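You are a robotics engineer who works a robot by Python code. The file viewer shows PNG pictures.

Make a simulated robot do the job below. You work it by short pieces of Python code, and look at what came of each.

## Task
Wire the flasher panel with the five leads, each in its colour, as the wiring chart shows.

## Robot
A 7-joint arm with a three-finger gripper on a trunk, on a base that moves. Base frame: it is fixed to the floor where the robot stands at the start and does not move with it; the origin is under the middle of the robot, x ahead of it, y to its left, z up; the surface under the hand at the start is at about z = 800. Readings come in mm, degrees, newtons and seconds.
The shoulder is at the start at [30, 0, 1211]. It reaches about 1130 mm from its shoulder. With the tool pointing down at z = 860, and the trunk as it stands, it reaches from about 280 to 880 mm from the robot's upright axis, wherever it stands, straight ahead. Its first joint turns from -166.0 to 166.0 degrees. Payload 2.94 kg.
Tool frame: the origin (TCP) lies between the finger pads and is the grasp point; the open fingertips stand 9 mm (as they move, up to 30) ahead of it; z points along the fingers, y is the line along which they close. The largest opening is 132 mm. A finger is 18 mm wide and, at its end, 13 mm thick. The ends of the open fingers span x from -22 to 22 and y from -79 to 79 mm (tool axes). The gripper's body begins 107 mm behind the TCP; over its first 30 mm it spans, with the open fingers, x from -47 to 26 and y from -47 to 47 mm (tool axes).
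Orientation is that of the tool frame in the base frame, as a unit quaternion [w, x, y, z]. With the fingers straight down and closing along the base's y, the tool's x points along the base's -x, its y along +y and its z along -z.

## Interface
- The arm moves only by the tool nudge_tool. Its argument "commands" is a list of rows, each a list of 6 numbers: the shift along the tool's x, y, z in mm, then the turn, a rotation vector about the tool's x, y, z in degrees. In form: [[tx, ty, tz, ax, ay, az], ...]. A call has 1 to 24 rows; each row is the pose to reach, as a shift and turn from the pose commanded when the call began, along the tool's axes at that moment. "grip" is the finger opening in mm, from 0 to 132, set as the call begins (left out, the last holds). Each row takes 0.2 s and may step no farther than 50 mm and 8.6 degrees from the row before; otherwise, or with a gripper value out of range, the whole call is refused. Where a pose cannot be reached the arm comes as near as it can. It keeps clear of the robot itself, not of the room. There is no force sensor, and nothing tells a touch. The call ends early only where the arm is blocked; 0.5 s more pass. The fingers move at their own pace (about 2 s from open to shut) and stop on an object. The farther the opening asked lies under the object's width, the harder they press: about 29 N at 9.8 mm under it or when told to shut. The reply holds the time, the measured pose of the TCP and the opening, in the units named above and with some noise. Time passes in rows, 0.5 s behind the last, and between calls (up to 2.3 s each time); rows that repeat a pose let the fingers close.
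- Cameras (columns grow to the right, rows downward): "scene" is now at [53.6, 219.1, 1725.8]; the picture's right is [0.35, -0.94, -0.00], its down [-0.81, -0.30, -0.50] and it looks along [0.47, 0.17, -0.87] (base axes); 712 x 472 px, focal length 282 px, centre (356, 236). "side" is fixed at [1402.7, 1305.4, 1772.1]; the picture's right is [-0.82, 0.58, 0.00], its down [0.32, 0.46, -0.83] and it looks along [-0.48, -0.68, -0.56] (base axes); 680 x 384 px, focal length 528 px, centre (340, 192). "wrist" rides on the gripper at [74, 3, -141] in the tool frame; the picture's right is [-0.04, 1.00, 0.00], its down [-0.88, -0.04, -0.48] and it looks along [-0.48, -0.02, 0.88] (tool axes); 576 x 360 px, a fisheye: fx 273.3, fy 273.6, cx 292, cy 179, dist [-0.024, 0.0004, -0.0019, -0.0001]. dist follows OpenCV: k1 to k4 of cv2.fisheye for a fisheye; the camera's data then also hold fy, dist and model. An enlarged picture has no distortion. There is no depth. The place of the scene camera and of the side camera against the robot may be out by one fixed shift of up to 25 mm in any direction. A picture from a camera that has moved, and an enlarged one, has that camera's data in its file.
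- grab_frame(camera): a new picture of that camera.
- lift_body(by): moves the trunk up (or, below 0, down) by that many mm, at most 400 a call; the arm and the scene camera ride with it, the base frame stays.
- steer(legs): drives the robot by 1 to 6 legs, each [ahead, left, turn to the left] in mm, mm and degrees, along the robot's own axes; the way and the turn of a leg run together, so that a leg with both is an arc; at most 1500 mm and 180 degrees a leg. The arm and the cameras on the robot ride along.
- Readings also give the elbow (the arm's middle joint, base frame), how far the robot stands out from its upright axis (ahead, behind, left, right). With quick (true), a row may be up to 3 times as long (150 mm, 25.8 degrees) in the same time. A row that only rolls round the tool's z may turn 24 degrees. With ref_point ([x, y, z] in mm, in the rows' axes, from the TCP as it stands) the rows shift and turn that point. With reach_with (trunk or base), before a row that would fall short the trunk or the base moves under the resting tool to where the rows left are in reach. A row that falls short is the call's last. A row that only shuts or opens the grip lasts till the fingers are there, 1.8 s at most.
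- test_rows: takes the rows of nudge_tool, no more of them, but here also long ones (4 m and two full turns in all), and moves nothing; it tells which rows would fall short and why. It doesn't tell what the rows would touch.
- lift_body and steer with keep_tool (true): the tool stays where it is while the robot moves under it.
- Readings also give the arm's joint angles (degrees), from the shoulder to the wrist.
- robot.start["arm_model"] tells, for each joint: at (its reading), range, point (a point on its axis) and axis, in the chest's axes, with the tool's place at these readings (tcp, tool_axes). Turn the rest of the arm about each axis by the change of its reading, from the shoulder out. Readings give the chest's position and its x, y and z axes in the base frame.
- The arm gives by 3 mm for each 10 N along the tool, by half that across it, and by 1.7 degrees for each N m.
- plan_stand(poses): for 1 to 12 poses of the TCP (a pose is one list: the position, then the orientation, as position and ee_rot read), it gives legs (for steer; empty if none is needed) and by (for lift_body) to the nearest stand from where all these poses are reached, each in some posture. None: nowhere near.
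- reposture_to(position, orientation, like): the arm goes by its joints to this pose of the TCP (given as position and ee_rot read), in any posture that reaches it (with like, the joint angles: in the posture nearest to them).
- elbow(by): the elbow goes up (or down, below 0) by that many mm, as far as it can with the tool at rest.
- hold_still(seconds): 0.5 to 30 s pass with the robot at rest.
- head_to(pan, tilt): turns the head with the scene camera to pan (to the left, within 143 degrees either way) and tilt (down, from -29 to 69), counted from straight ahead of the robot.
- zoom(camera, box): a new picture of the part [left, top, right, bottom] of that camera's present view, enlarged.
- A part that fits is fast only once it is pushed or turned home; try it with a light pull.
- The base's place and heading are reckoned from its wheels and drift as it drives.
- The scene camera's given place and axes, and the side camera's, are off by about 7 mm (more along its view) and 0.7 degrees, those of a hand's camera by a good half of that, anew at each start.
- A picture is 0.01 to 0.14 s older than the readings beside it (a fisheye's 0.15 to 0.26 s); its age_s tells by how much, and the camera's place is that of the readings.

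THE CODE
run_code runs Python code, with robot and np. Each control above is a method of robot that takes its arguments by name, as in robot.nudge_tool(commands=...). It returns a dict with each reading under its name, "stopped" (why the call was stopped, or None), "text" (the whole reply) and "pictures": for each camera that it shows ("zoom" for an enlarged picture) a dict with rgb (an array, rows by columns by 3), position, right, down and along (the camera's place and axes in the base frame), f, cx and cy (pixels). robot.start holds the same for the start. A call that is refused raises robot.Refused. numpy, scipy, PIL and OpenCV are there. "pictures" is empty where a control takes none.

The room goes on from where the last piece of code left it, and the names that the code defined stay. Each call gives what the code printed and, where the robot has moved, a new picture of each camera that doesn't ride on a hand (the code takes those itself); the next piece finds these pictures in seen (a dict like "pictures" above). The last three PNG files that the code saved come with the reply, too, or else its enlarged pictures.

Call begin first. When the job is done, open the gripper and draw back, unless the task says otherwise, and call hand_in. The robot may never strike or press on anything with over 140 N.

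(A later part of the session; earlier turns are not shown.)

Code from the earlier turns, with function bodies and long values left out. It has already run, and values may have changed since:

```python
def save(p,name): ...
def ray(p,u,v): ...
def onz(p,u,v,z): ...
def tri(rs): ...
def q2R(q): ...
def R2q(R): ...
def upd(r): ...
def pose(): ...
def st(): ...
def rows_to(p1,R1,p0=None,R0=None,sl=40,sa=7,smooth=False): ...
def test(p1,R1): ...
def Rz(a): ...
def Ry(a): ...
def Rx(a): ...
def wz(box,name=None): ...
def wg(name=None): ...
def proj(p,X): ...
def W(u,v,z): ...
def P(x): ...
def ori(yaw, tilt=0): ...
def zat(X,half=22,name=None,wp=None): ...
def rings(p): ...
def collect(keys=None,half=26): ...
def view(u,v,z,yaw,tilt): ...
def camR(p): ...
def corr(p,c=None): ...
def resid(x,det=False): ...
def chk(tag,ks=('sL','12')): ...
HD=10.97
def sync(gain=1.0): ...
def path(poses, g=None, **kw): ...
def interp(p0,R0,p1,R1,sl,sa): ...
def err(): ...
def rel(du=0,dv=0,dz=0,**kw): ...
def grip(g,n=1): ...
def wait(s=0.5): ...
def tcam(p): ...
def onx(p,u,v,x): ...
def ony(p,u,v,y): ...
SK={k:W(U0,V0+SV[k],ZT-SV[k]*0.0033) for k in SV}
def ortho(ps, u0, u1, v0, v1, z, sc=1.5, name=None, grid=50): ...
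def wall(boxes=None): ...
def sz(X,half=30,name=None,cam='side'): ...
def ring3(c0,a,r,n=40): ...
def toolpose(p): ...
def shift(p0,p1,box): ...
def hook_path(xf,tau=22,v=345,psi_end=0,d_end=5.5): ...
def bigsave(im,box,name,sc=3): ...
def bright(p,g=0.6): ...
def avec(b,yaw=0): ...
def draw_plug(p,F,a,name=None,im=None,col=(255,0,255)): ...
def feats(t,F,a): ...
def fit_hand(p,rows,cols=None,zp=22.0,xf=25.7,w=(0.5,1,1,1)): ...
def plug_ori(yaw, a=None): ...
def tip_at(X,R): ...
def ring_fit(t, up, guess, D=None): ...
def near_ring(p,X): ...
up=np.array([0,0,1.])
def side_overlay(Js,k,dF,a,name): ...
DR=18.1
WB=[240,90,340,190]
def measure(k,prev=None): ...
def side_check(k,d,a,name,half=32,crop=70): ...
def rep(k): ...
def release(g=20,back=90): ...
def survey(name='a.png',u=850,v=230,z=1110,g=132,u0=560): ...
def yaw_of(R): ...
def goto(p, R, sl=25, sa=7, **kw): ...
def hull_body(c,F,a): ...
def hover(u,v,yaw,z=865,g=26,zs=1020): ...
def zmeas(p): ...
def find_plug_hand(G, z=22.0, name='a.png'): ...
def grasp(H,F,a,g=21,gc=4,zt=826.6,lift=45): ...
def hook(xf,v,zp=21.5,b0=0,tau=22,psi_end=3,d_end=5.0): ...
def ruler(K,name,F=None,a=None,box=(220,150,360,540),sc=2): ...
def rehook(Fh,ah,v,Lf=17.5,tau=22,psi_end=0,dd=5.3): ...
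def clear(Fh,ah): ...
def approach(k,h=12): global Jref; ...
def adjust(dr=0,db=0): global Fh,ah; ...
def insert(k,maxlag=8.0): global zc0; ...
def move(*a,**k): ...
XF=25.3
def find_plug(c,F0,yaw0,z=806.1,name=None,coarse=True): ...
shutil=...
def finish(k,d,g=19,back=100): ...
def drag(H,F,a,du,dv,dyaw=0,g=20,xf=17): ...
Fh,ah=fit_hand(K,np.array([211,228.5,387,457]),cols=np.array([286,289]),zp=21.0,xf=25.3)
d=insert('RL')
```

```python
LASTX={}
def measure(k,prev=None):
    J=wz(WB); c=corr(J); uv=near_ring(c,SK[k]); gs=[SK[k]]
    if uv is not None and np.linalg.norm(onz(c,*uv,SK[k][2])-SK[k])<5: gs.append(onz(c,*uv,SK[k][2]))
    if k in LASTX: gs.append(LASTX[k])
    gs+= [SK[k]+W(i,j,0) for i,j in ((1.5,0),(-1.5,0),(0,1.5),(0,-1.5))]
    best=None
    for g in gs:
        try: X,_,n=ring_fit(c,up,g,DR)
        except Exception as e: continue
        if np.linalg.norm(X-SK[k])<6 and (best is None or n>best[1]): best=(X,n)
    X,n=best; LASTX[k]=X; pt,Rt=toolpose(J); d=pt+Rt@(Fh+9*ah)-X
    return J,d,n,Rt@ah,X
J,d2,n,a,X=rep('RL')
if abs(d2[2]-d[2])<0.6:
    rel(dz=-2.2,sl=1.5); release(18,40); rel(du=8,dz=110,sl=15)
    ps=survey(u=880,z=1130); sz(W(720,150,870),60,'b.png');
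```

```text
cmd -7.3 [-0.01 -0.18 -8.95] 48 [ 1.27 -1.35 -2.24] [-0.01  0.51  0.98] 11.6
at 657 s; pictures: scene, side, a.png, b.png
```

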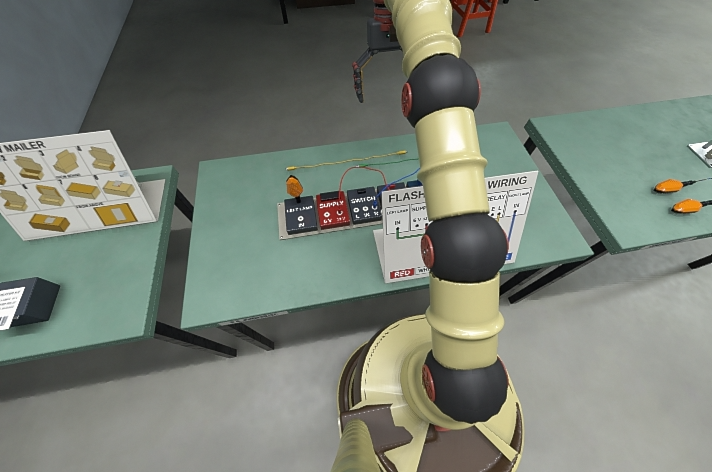

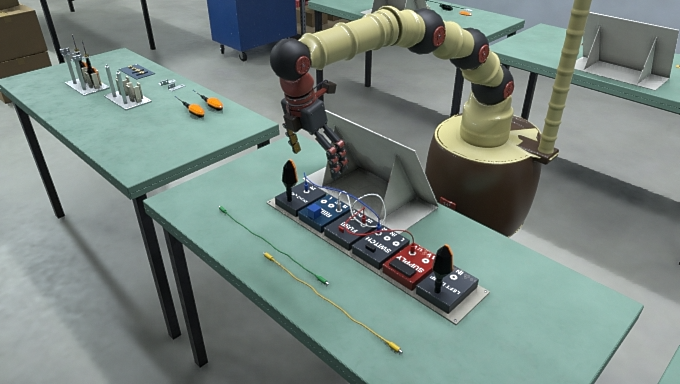

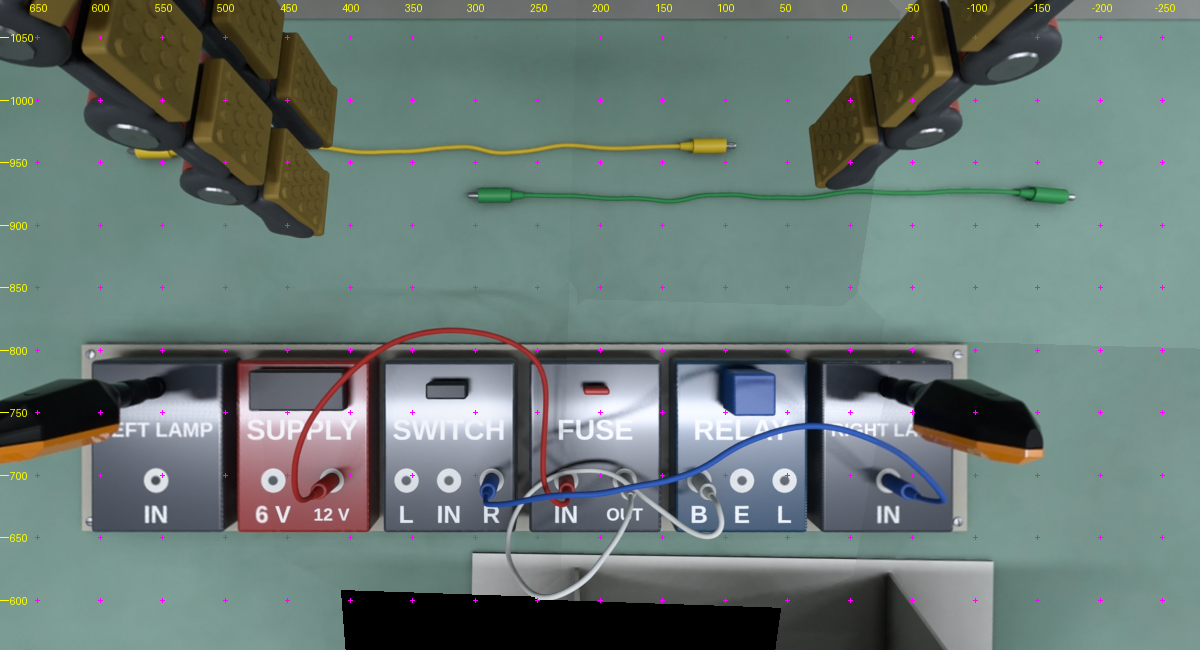

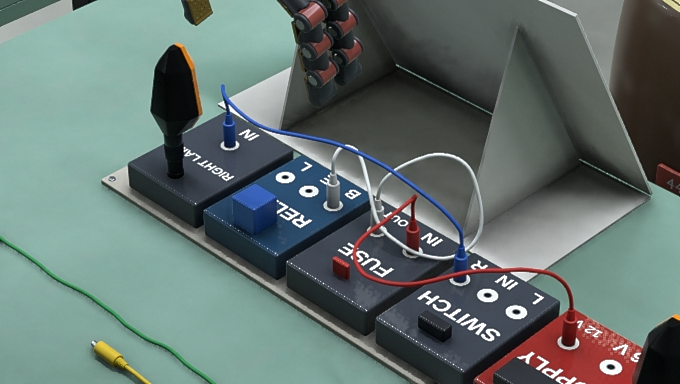

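```python
move(W(900,450,1000),ori(110,0),g=24)
r=robot.test_rows(commands=rows_to(W(959,542,900),ori(90,0))+rows_to(W(959,542,824),ori(90,0))[-1:]); print(r['text'])
if 'every row' in r['text']:
    H,F,a=hover(959,567,90,g=24,zs=900); st(); sz(F,60,'b.png')
```

```text
every row is in reach
plug [960.58 565.57 806.1 ] 90.60453964303485 q 0.5669428591004193
t 664.1 p [838.2, 713.5, 863.5] q [0.0, 0.637, 0.771, -0.001] open 24.0 J [-19.2, 66.3, 10.9, 28.6, 0.0, 73.9, 108.6] elb [477.6, 508.1, 1210.3] base [71.6, 289.2, 10.4] stop None
at 664 s; pictures: scene, side, a.png, b.png
```

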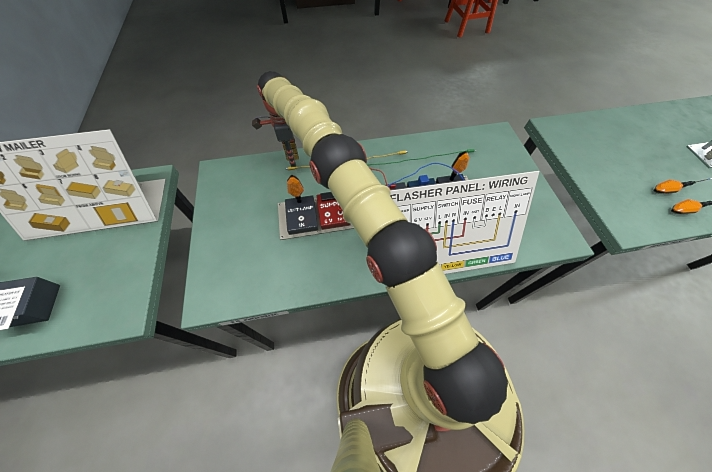

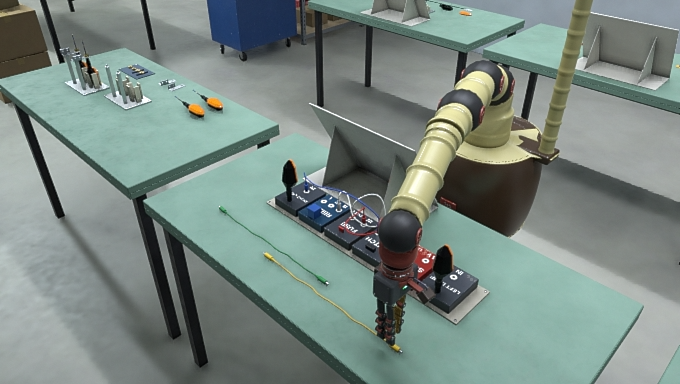

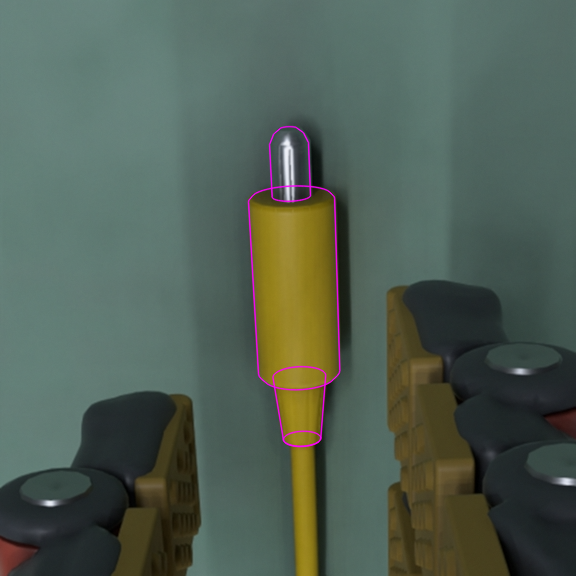

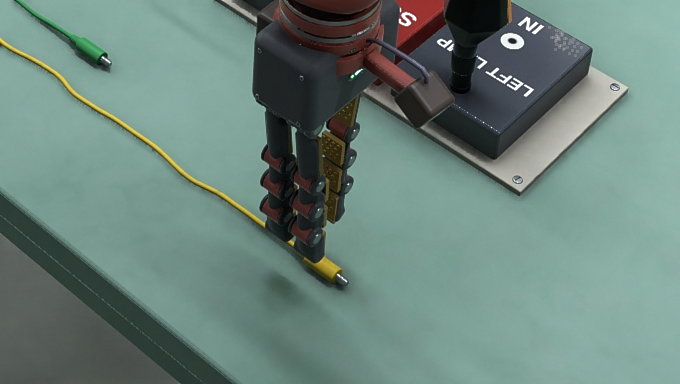

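```python
G,Fg=grasp(H,F,a,g=20,gc=7.5,zt=826.2); st()
```

```text
off [ 1.44  0.81 -0.01] z 836.3 q 0.6
 off [ 0.33 -1.09 -0.  ] z 830.9 q 0.58
 z 828.9 827.5 [-1.4 -1.2 -1.3]
 open 11.9 827.7
 lifted 6 11.9 [-0.17 -0.12  0.98]
 lifted 11.9 [-0.38 -0.27  0.78]
 in hand [24.07  3.53 22.  ] q 0.15
t 675.1 p [838.0, 715.7, 869.5] q [0.001, 0.634, 0.774, -0.002] open 11.9 J [-19.3, 65.9, 10.5, 29.2, -0.1, 74.1, 108.3] elb [479.3, 507.8, 1215.0] base [71.6, 289.2, 10.4] stop None
at 675 s; pictures: scene, side, a.png
```

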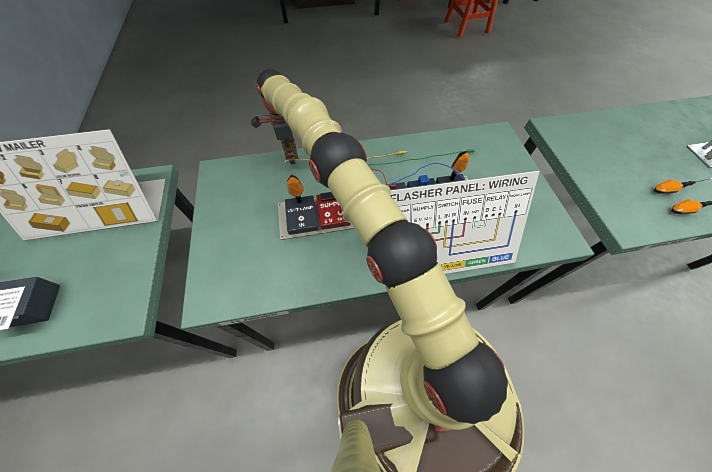

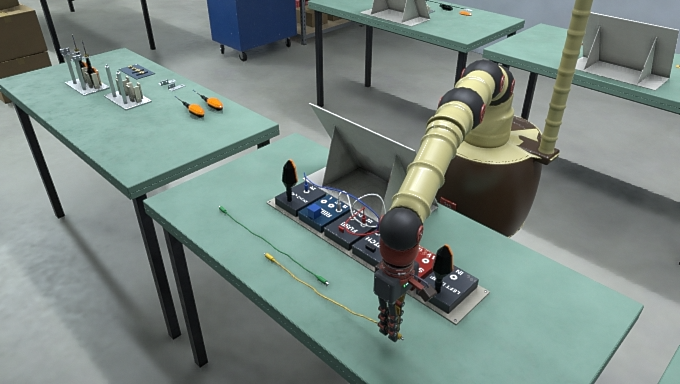

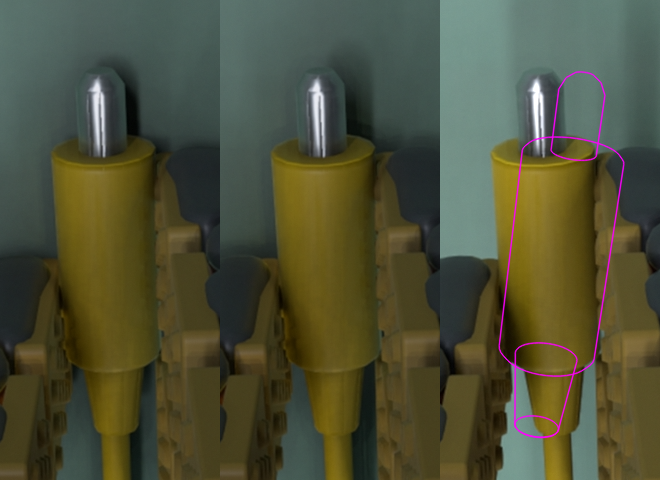

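```python
move(W(910,430,960),ori(120,0),sl=15,sa=6,hold=0); move(W(890,260,970),ori(170,0),sl=15,sa=6,hold=0); move(W(870,175,950),ori(180,8),sl=15,sa=6,hold=0); move(W(850,172,905),ori(180,15),sl=12,sa=6)
sz(W(850,200,850),70,'c.png')
K=hook(24.7,172,psi_end=-5,d_end=5.5); st(); ruler(K,'a.png'); sz(pose()[0]-[0,0,25],70,'b.png');
```

```text
off [ 1.11 -0.9  -1.34] [ 1.83 -1.83 -2.83]
 opening 11.9 [ 2.85 -0.89  0.22]
 opening 11.6
t 700.1 p [758.8, 323.6, 908.1] q [0.19, -0.094, 0.977, 0.018] open 11.6 J [9.6, 10.2, 42.8, 84.3, 10.3, 21.2, -19.1] elb [343.7, 296.7, 1435.8] base [71.6, 289.2, 10.4] stop None
at 701 s; pictures: scene, side, c.png, a.png, b.png
```

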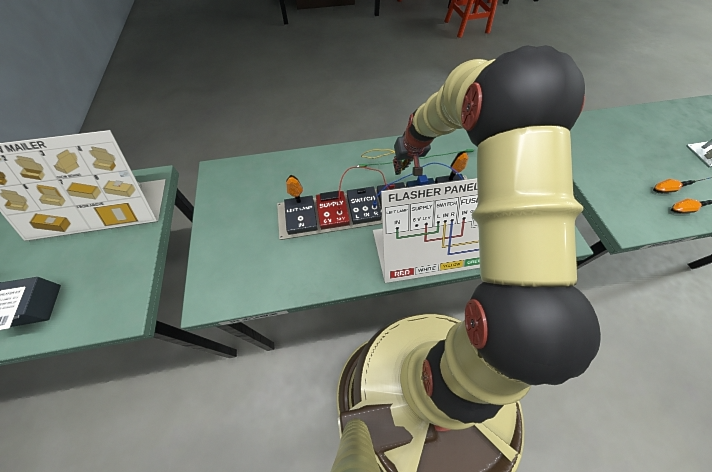

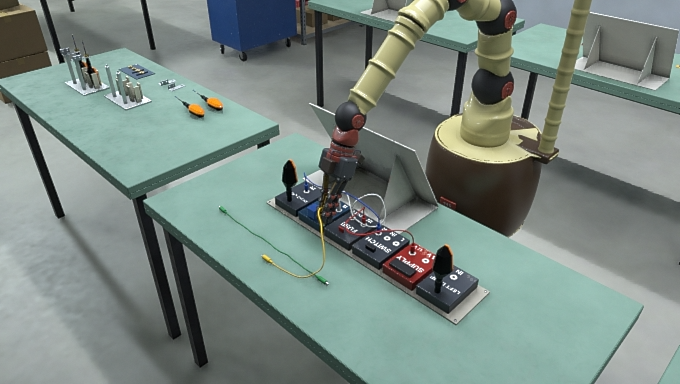

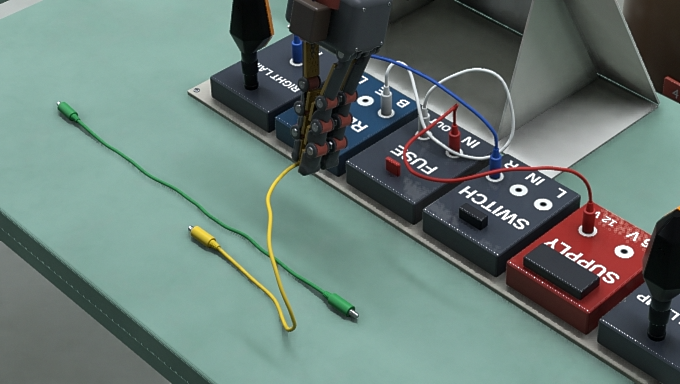

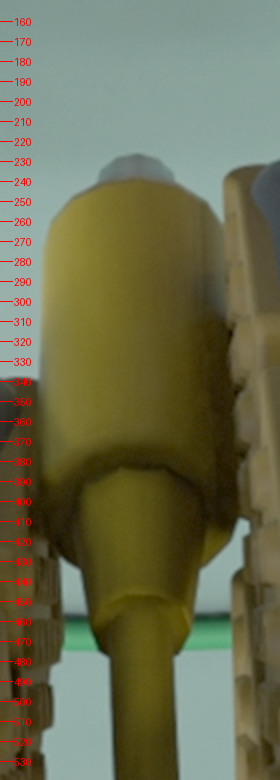

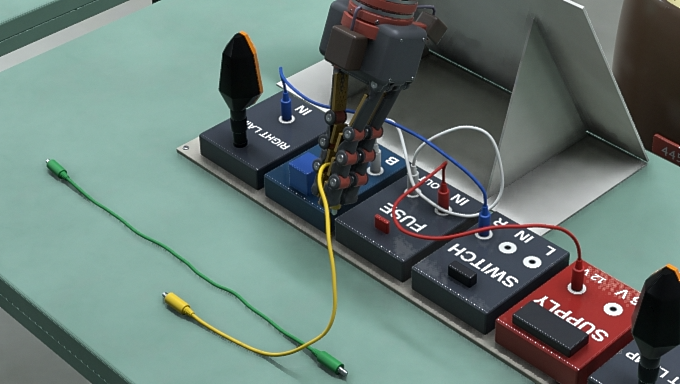

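```python
Fh,ah=fit_hand(K,np.array([226.5,238,382,446]),cols=np.array([287.5,289.5]),zp=20.5,xf=24.7); print(clear(Fh,ah)); ruler(K,'c.png',Fh,ah)
move(tip_at(W(835,185,960),plug_ori(170)),plug_ori(170),sl=15,sa=6,hold=0)
R=plug_ori(106); move(tip_at(W(790,280,962),R),R,sl=12,sa=6,hold=0); move(tip_at(W(715,322,945),R),R,sl=12,hold=0); move(tip_at(SK['sI']+[0,0,45],R),R,sl=10); wait(); st()
wz([200,40,400,240],'a.png'); sz(W(780,230,860),70,'b.png');
```

```text
fit [13.31 37.98 74.53  0.06 -0.54] res [-0.57  0.49 -0.47  0.25 -0.06  0.03 -0.18  0.02 -0.02] pivot [ 8.45  0.23 20.44]
7.6878878664526535
t 711.8 p [630.2, 439.4, 928.5] q [0.118, 0.519, 0.844, -0.067] open 11.6 J [-12.3, 5.1, 42.5, 88.1, -22.5, 44.7, 102.0] elb [297.6, 375.0, 1457.6] base [71.6, 289.2, 10.4] stop None
at 712 s; pictures: scene, side, c.png, a.png, b.png
```

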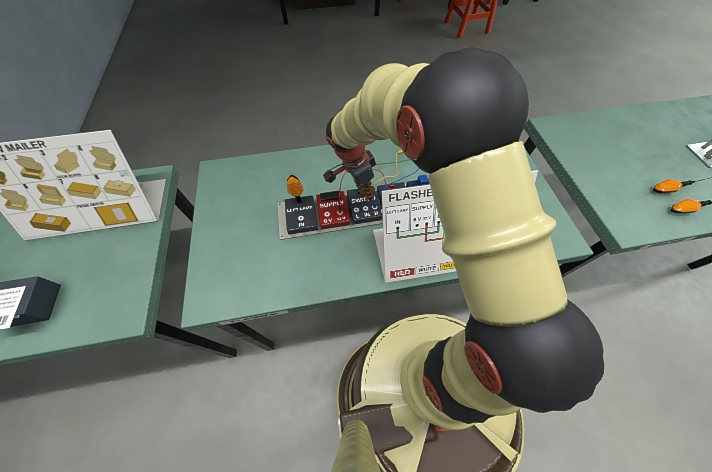

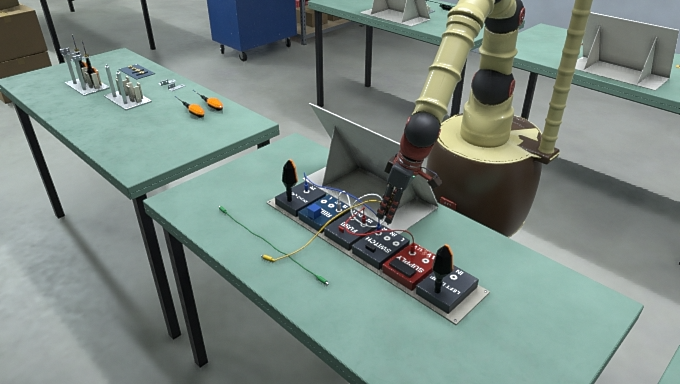

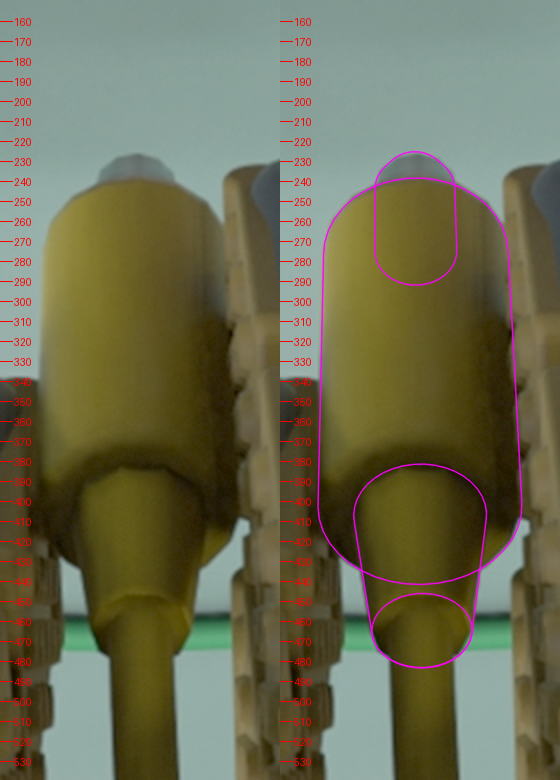

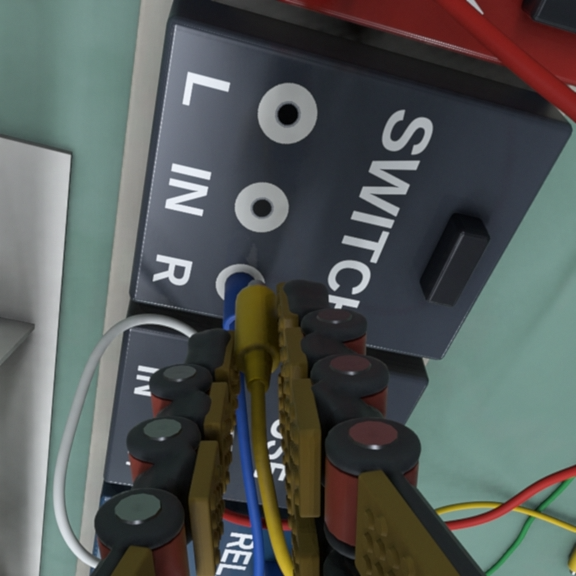

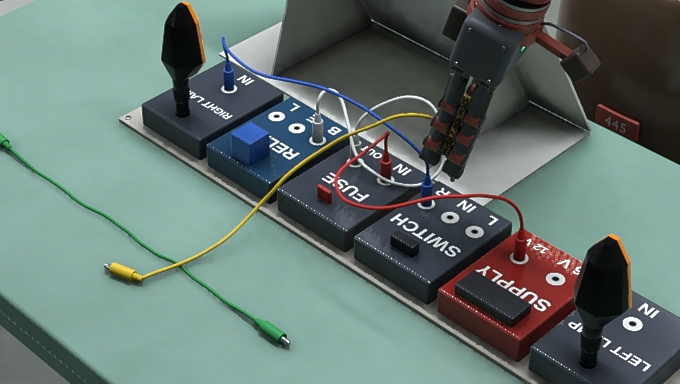

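```python
d=approach('sI'); sz(SK['sI']+[0,0,25],32,'c.png');
```

```text
d [-0.76 -1.75 23.34] 90
 d [-0.46 -0.25 12.56] 84
 d [0.72 0.22 4.41] 65 axis [-0. -0. -1.] [-12.5, 8.1, 44.6, 86.9, -24.1, 41.2, 104.3]
at 716 s; pictures: scene, side, a.png, b.png, c.png
```

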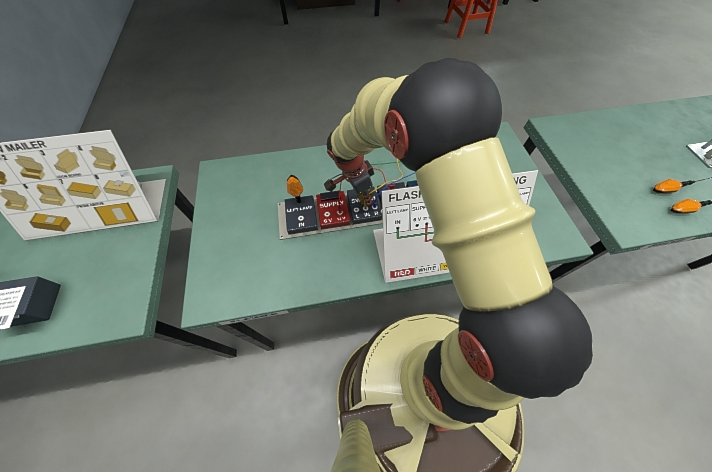

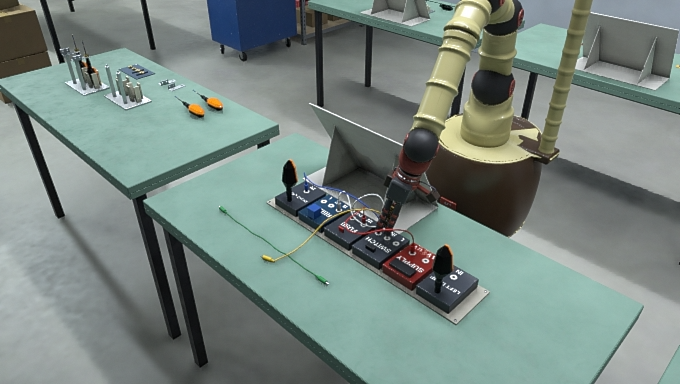

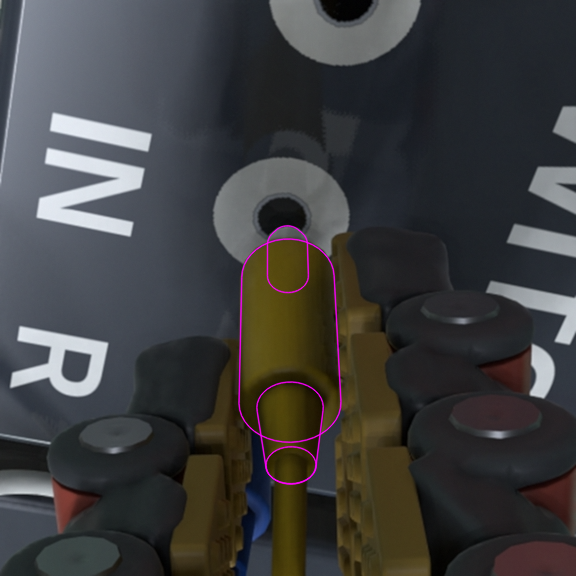

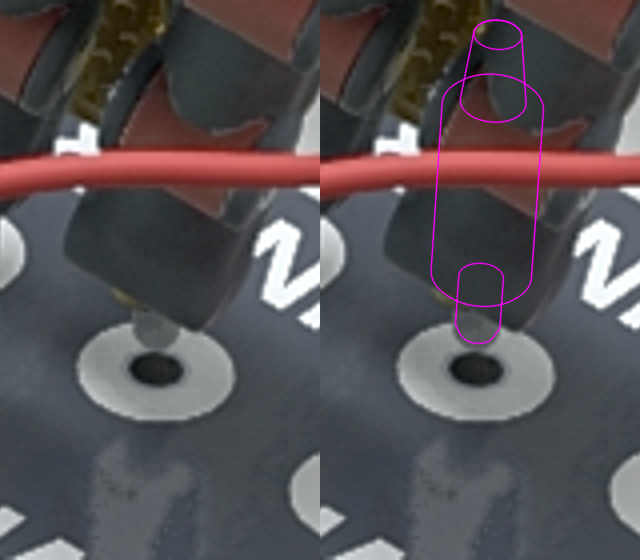

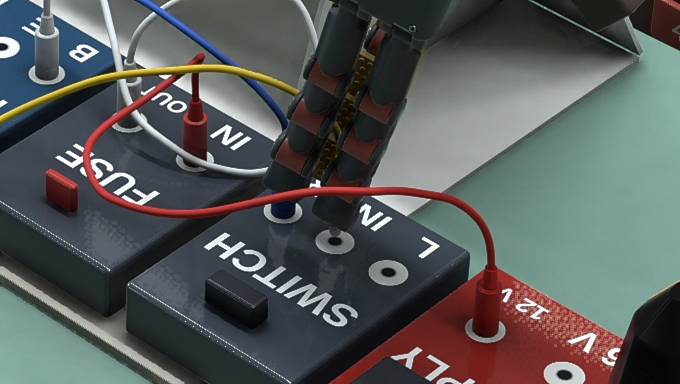

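```python
adjust(0.7,0)
d=insert('sI')
```

```text
d [ 0.63 -0.07  2.13] 60
cmd -1.8 [-0.07  0.07 -1.56] 54 [-0.11 -0.14 -0.85] [-0.35 -0.86  0.99] 11.6
cmd -4.3 [-0.05 -0.02 -2.8 ] 53 [ 0.72 -1.62  0.95] [-0.33 -0.85  0.99] 11.6
cmd -6.8 [-0.01 -0.05 -4.31] 51 [ 0.01 -1.08  1.95] [-0.3  -0.78  0.99] 11.6
cmd -9.3 [ 0.   -0.05 -5.46] 50 [-0.66 -1.35  2.35] [-0.26 -0.75  0.99] 11.6
cmd -11.8 [ 0.09 -0.31 -9.2 ] 46 [ 0.61 -0.58  2.15] [-0.17 -0.51  0.98] 11.6
cmd -13.6 [  0.12  -0.46 -10.44] 45 [ 1.46 -0.95  2.95] [-0.32 -0.21  0.95] 11.6
cmd -15.4 [  0.15  -0.49 -10.52] 44 [ 1.48 -0.85  4.75] [-0.23 -0.12  0.95] 11.6
 bottomed
at 726 s; pictures: scene, side, a.png, b.png
```

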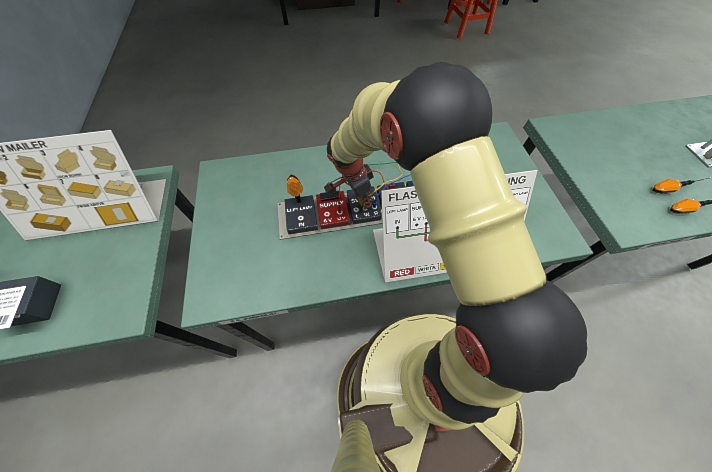

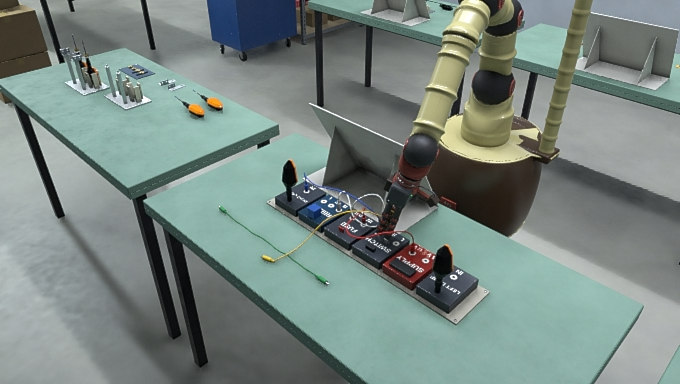

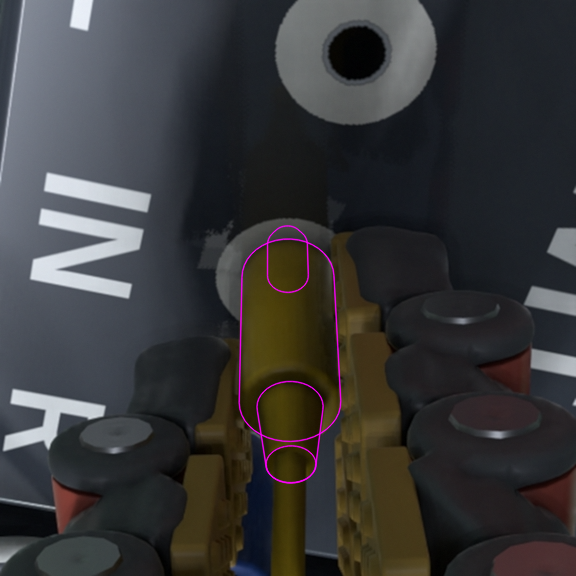

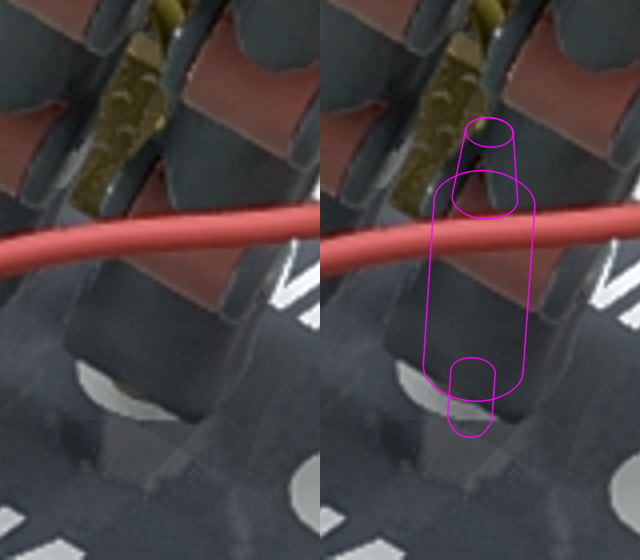

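```python
finish('sI',d,g=18,back=60); rel(dz=90,sl=15)
ps=survey(u=880,z=1130); sz(W(780,200,850),65,'b.png');
```

```text
cmd -8.6 [  0.13  -0.42 -10.39] 45 [ 1.34 -1.03 -2.02] [-0.1  -0.16  0.96] 11.6
at 740 s; pictures: scene, side, a.png, b.png
```

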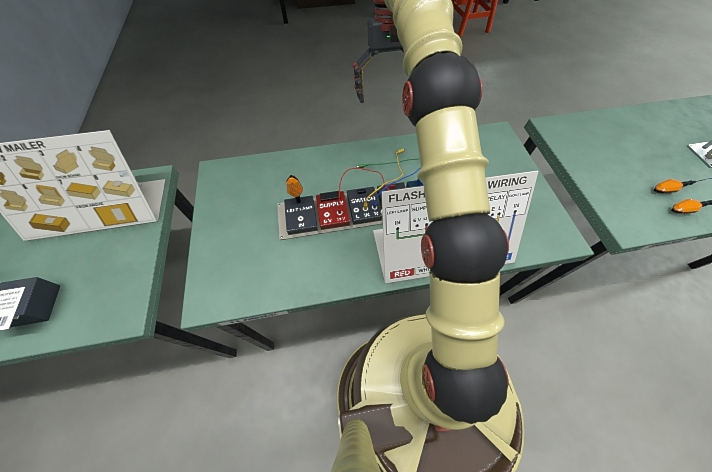

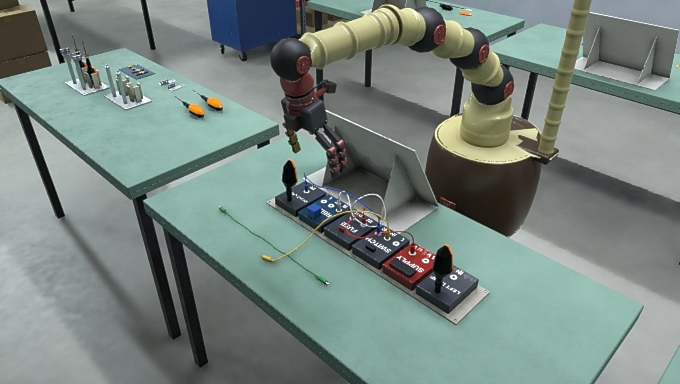

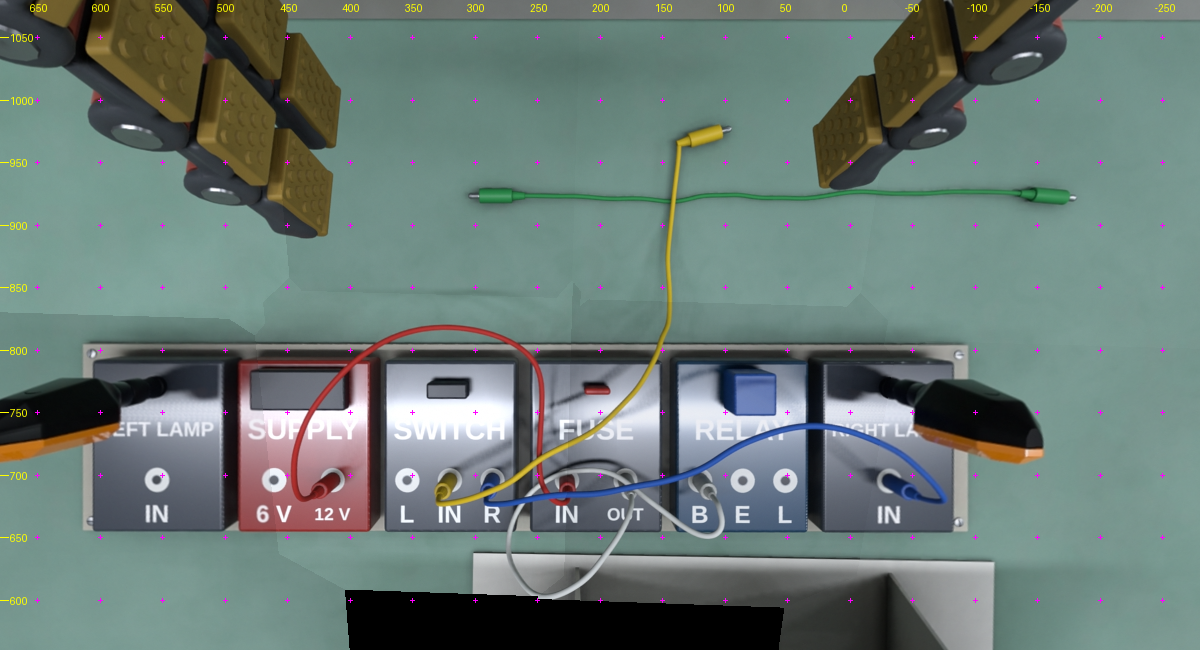

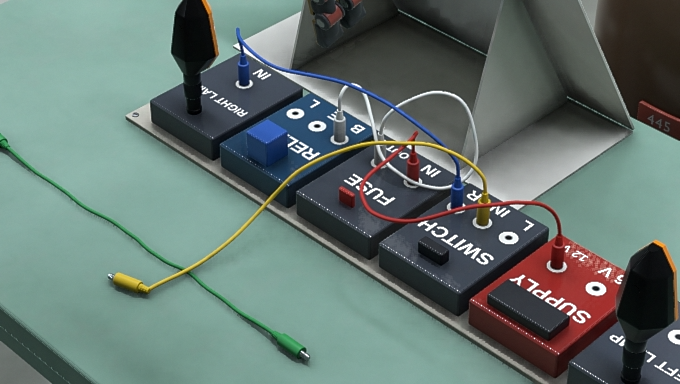

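```python
H,F,a=hover(975,103,285,g=24,zs=960); st(); shutil.copy('a.png','c.png')
H,F,a=drag(H,F,a,12,11,47,xf=12); st()
```

```text
plug [975.07 102.42 806.1 ] 285.9911463713291 q 0.6228074648383038
t 747.0 p [927.2, 309.1, 864.7] q [0.001, 0.847, -0.531, 0.0] open 23.6 J [9.4, 59.2, 15.2, 36.6, -0.1, 68.6, -114.8] elb [521.3, 304.3, 1248.6] base [71.6, 289.2, 10.4] stop None
plug [992.49 116.99 806.1 ] 332.2240195692675 0.6340395870135614
t 760.2 p [926.3, 313.5, 862.5] q [0.001, 0.991, -0.137, -0.001] open 23.5 J [9.2, 59.4, 14.6, 37.3, 0.0, 68.4, -162.9] elb [519.3, 302.4, 1249.7] base [71.6, 289.2, 10.4] stop None
at 760 s; pictures: scene, side, c.png, b.png, a.png
```

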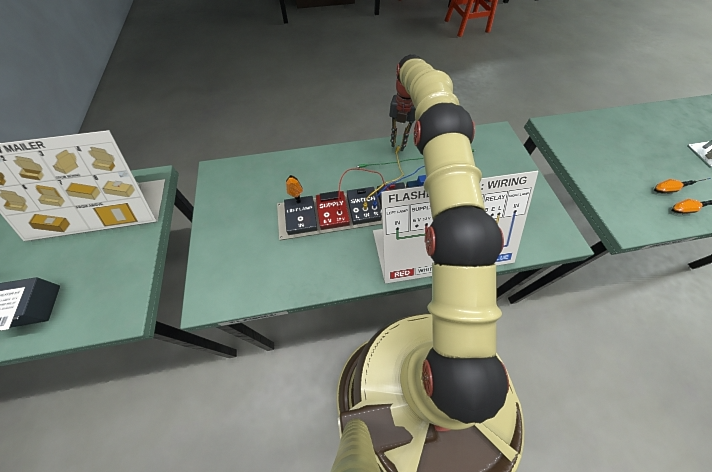

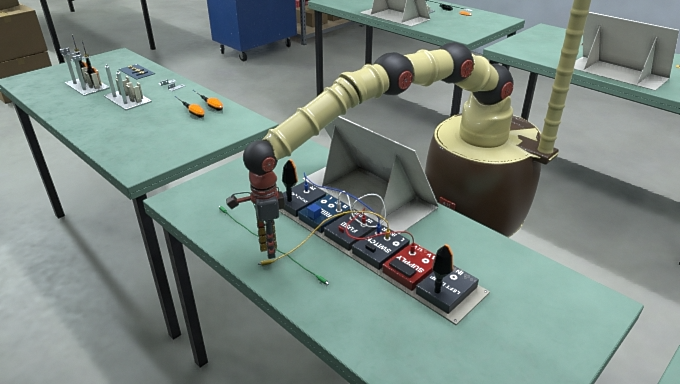

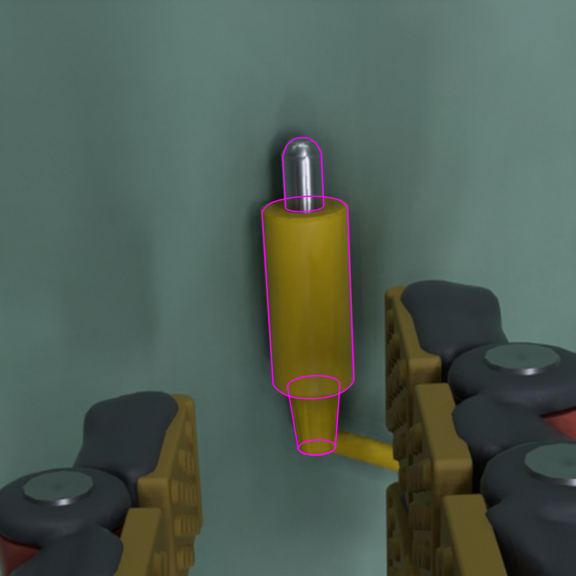

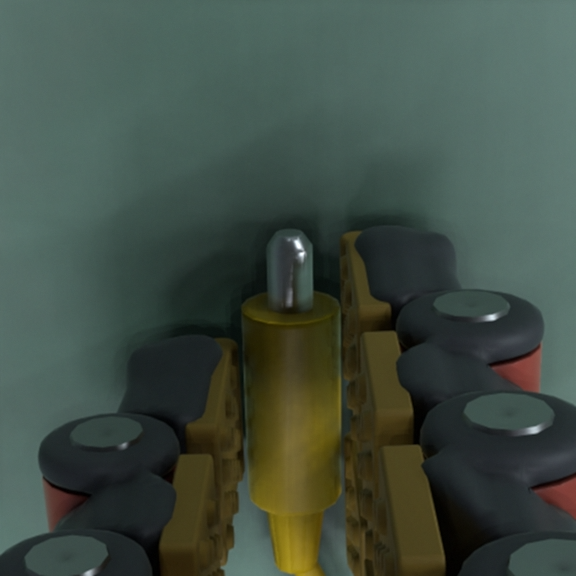

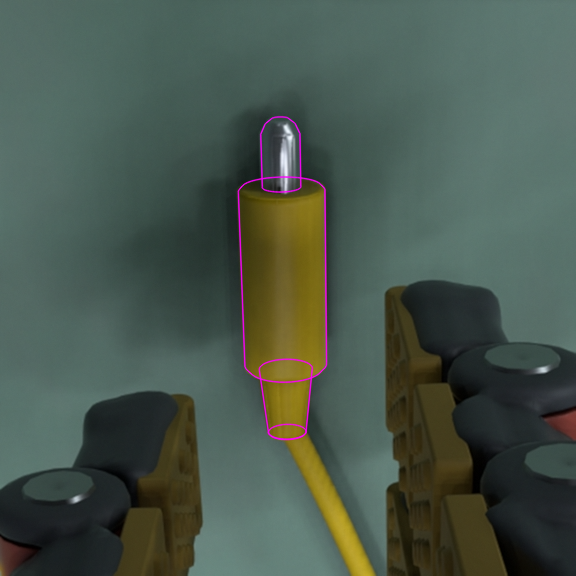

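```python
def find_plug_hand(G,z=22.0,name='a.png'):
    t=tcam(G); M=np.diag([1.,-1,-1]); q=dict(t)
    for k in ('position','right','down','along'): q[k]=M@t[k]
    F,a,s=find_plug(q,M@np.array([XF,0,z]),-HD,z=-z,name=name,coarse=False); return M@F,M@a,s
G,Fg=grasp(H,F,a,g=20.5,gc=7.5,zt=826.2); st()
```

```text
off [0.58 0.89 0.  ] z 836.2 q 0.61
 off [-0.18 -0.19 -0.  ] z 830.1 q 0.59
 z 828.9 828.0 [-1.9 -1.3 -2.2]
 open 11.4 827.8
 lifted 6 11.4 [-0.25 -0.04  0.99]
 lifted 11.4 [-0.17 -0.48  0.87]
 in hand [25.35  0.17 22.  ] q 0.37
t 771.0 p [928.7, 312.5, 871.5] q [-0.001, 0.99, -0.143, -0.001] open 11.4 J [9.3, 59.6, 13.7, 36.9, 0.1, 69.4, -162.5] elb [520.1, 303.3, 1249.2] base [71.6, 289.2, 10.4] stop None
at 771 s; pictures: scene, side, a.png
```

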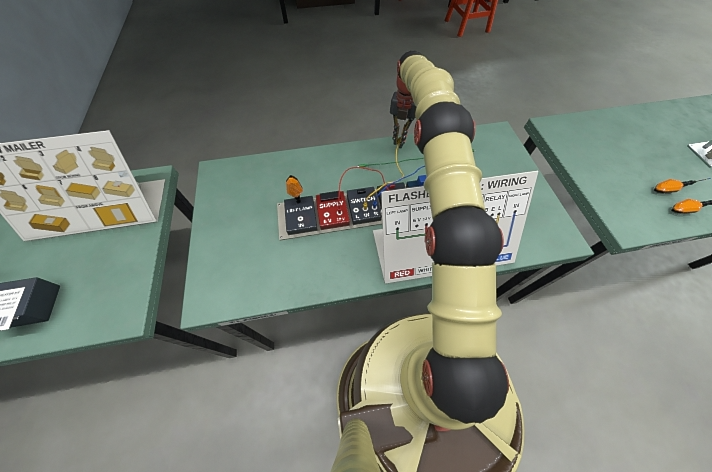

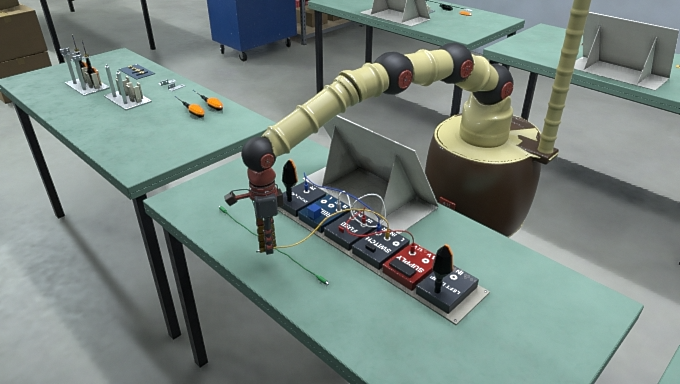

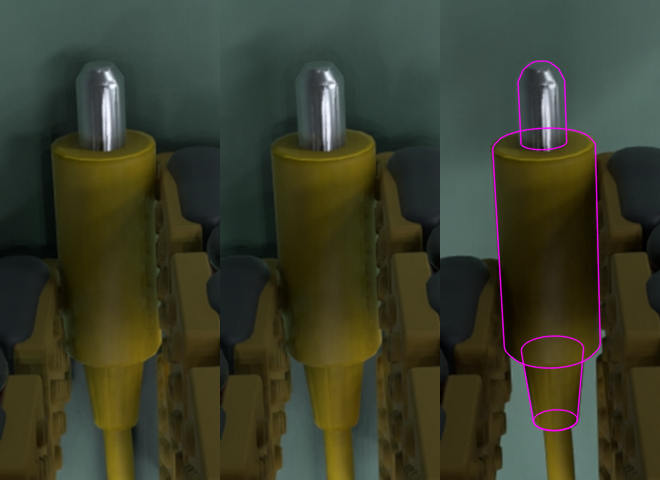

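```python
move(W(930,95,900),ori(290,0),sl=10,sa=5,hold=0); move(W(890,110,905),ori(240,0),sl=10,sa=5,hold=0); move(W(865,168,905),ori(180,15),sl=10,sa=5); sz(W(800,200,860),70,'c.png')
K=hook(Fg[0],170,psi_end=-4,d_end=5.5); st(); ruler(K,'a.png'); sz(pose()[0]-[0,0,25],70,'b.png');
```

```text
off [ 0.86 -0.47  0.04] [ 1.43 -0.34 -0.53]
 opening 12.2 [ 1.72 -0.42 -1.08]
 opening 11.5
t 792.1 p [760.2, 318.8, 906.8] q [0.189, -0.095, 0.977, 0.017] open 11.5 J [10.0, 11.8, 40.2, 85.9, 11.5, 20.6, -20.8] elb [348.9, 295.4, 1438.6] base [71.6, 289.2, 10.4] stop None
at 792 s; pictures: scene, side, c.png, a.png, b.png
```

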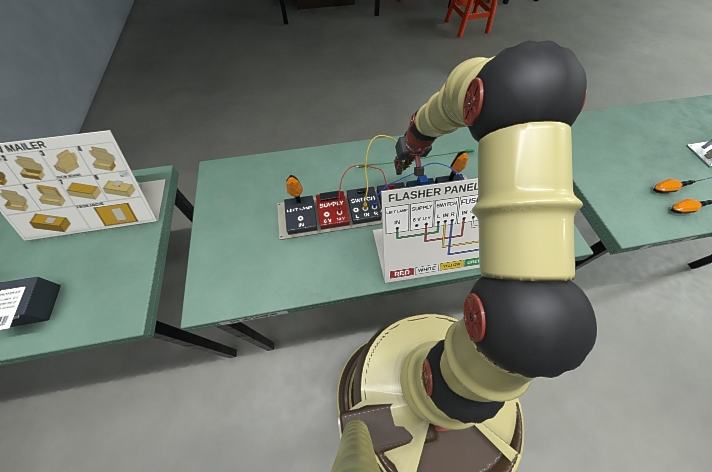

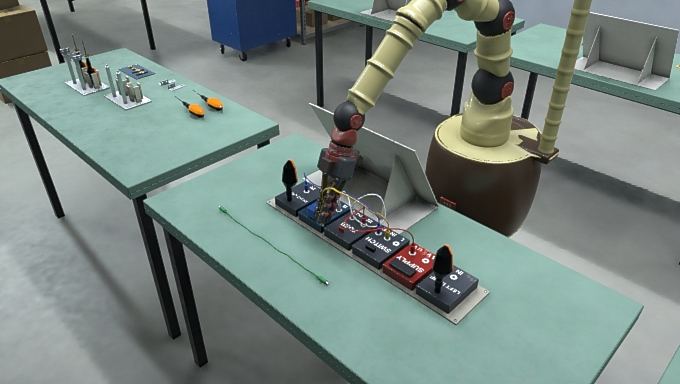

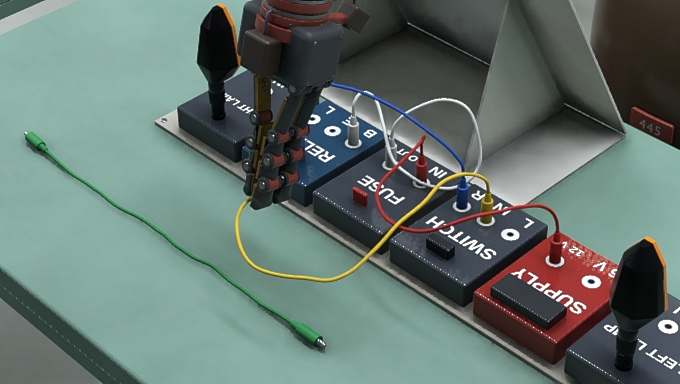

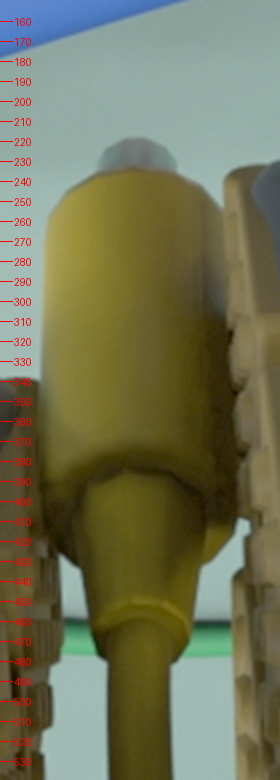

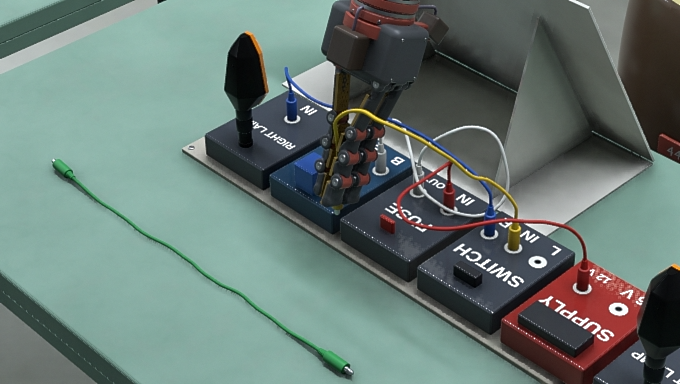

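```python
Fh,ah=fit_hand(K,np.array([218.5,233.5,383,449]),cols=np.array([288,289.5]),zp=21.0,xf=25.3); print(clear(Fh,ah)); ruler(K,'c.png',Fh,ah)
move(tip_at(W(810,150,945),plug_ori(205)),plug_ori(205),sl=12,sa=5,hold=0)
R=plug_ori(245); move(tip_at(W(750,95,950),R),R,sl=10,sa=5,hold=0); move(tip_at(W(702,60,945),R),R,sl=10,hold=0); move(tip_at(SK['rL']+[0,0,45],R),R,sl=10); wait(); st()
wz([200,40,400,240],'a.png'); sz(W(700,120,930),80,'b.png');
```

```text
fit [13.77 38.89 72.21  0.13 -0.31] res [-0.29  0.31 -0.43  0.27 -0.01  0.07 -0.1   0.01 -0.01] pivot [ 8.03  0.24 20.99]
8.232408870746088
t 802.0 p [681.0, 196.3, 931.3] q [0.12, -0.608, 0.779, 0.097] open 11.5 J [28.2, 12.4, 39.8, 79.9, 23.0, 51.6, -108.8] elb [338.4, 218.5, 1437.8] base [71.6, 289.2, 10.4] stop None
at 802 s; pictures: scene, side, c.png, a.png, b.png
```

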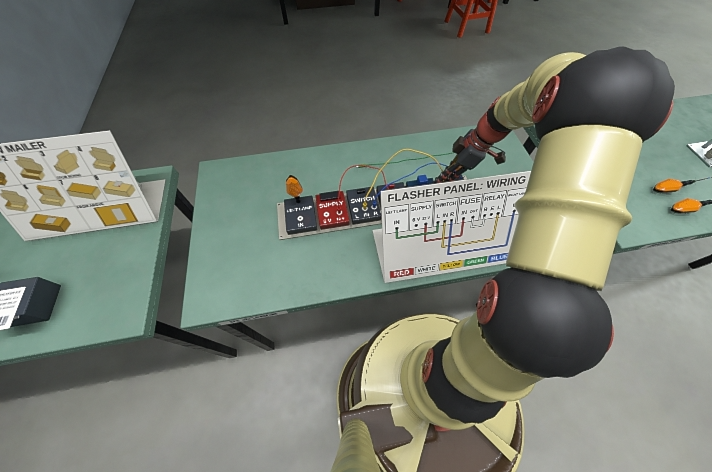

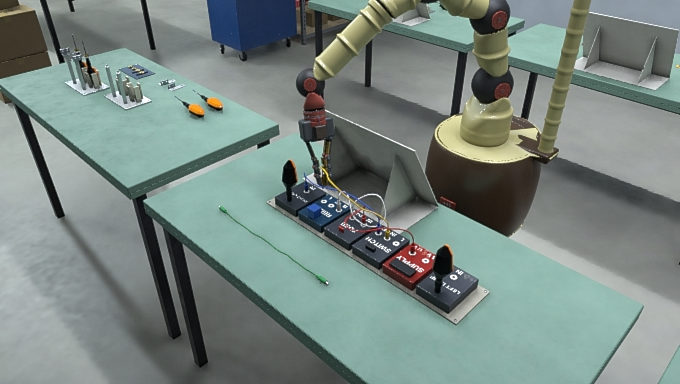

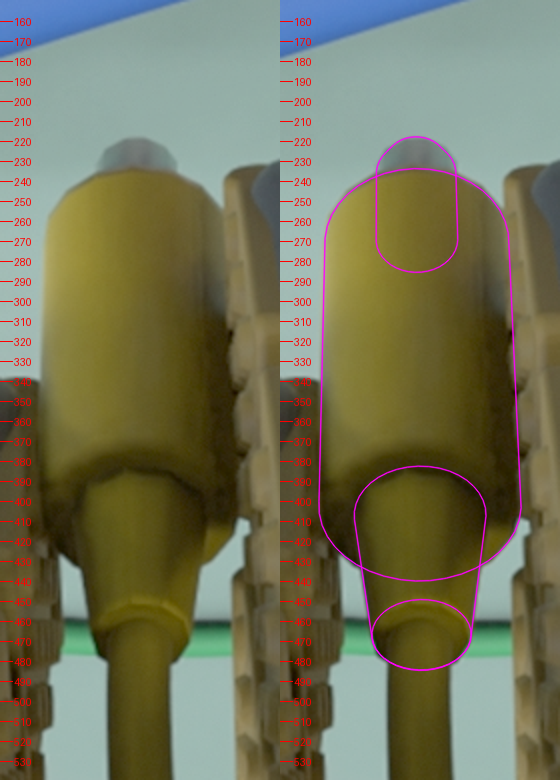

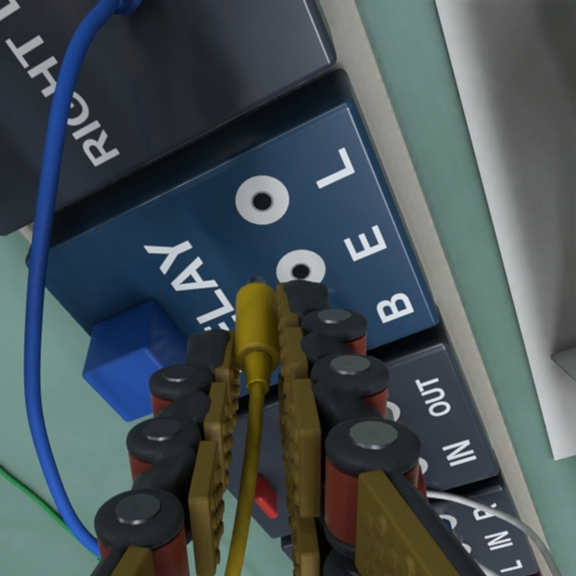

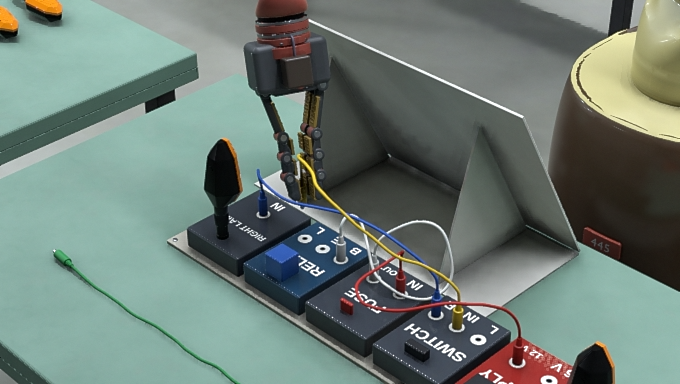

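```python
d=approach('rL')
```

```text
d [ 1.63 -0.6  24.35] 90
 d [ 0.13 -0.07 12.33] 83
 d [0.12 0.09 4.73] 67 axis [-0.  0. -1.] [28.2, 14.7, 41.8, 79.6, 24.4, 47.9, -110.9]
at 807 s; pictures: scene, side, a.png, b.png
```

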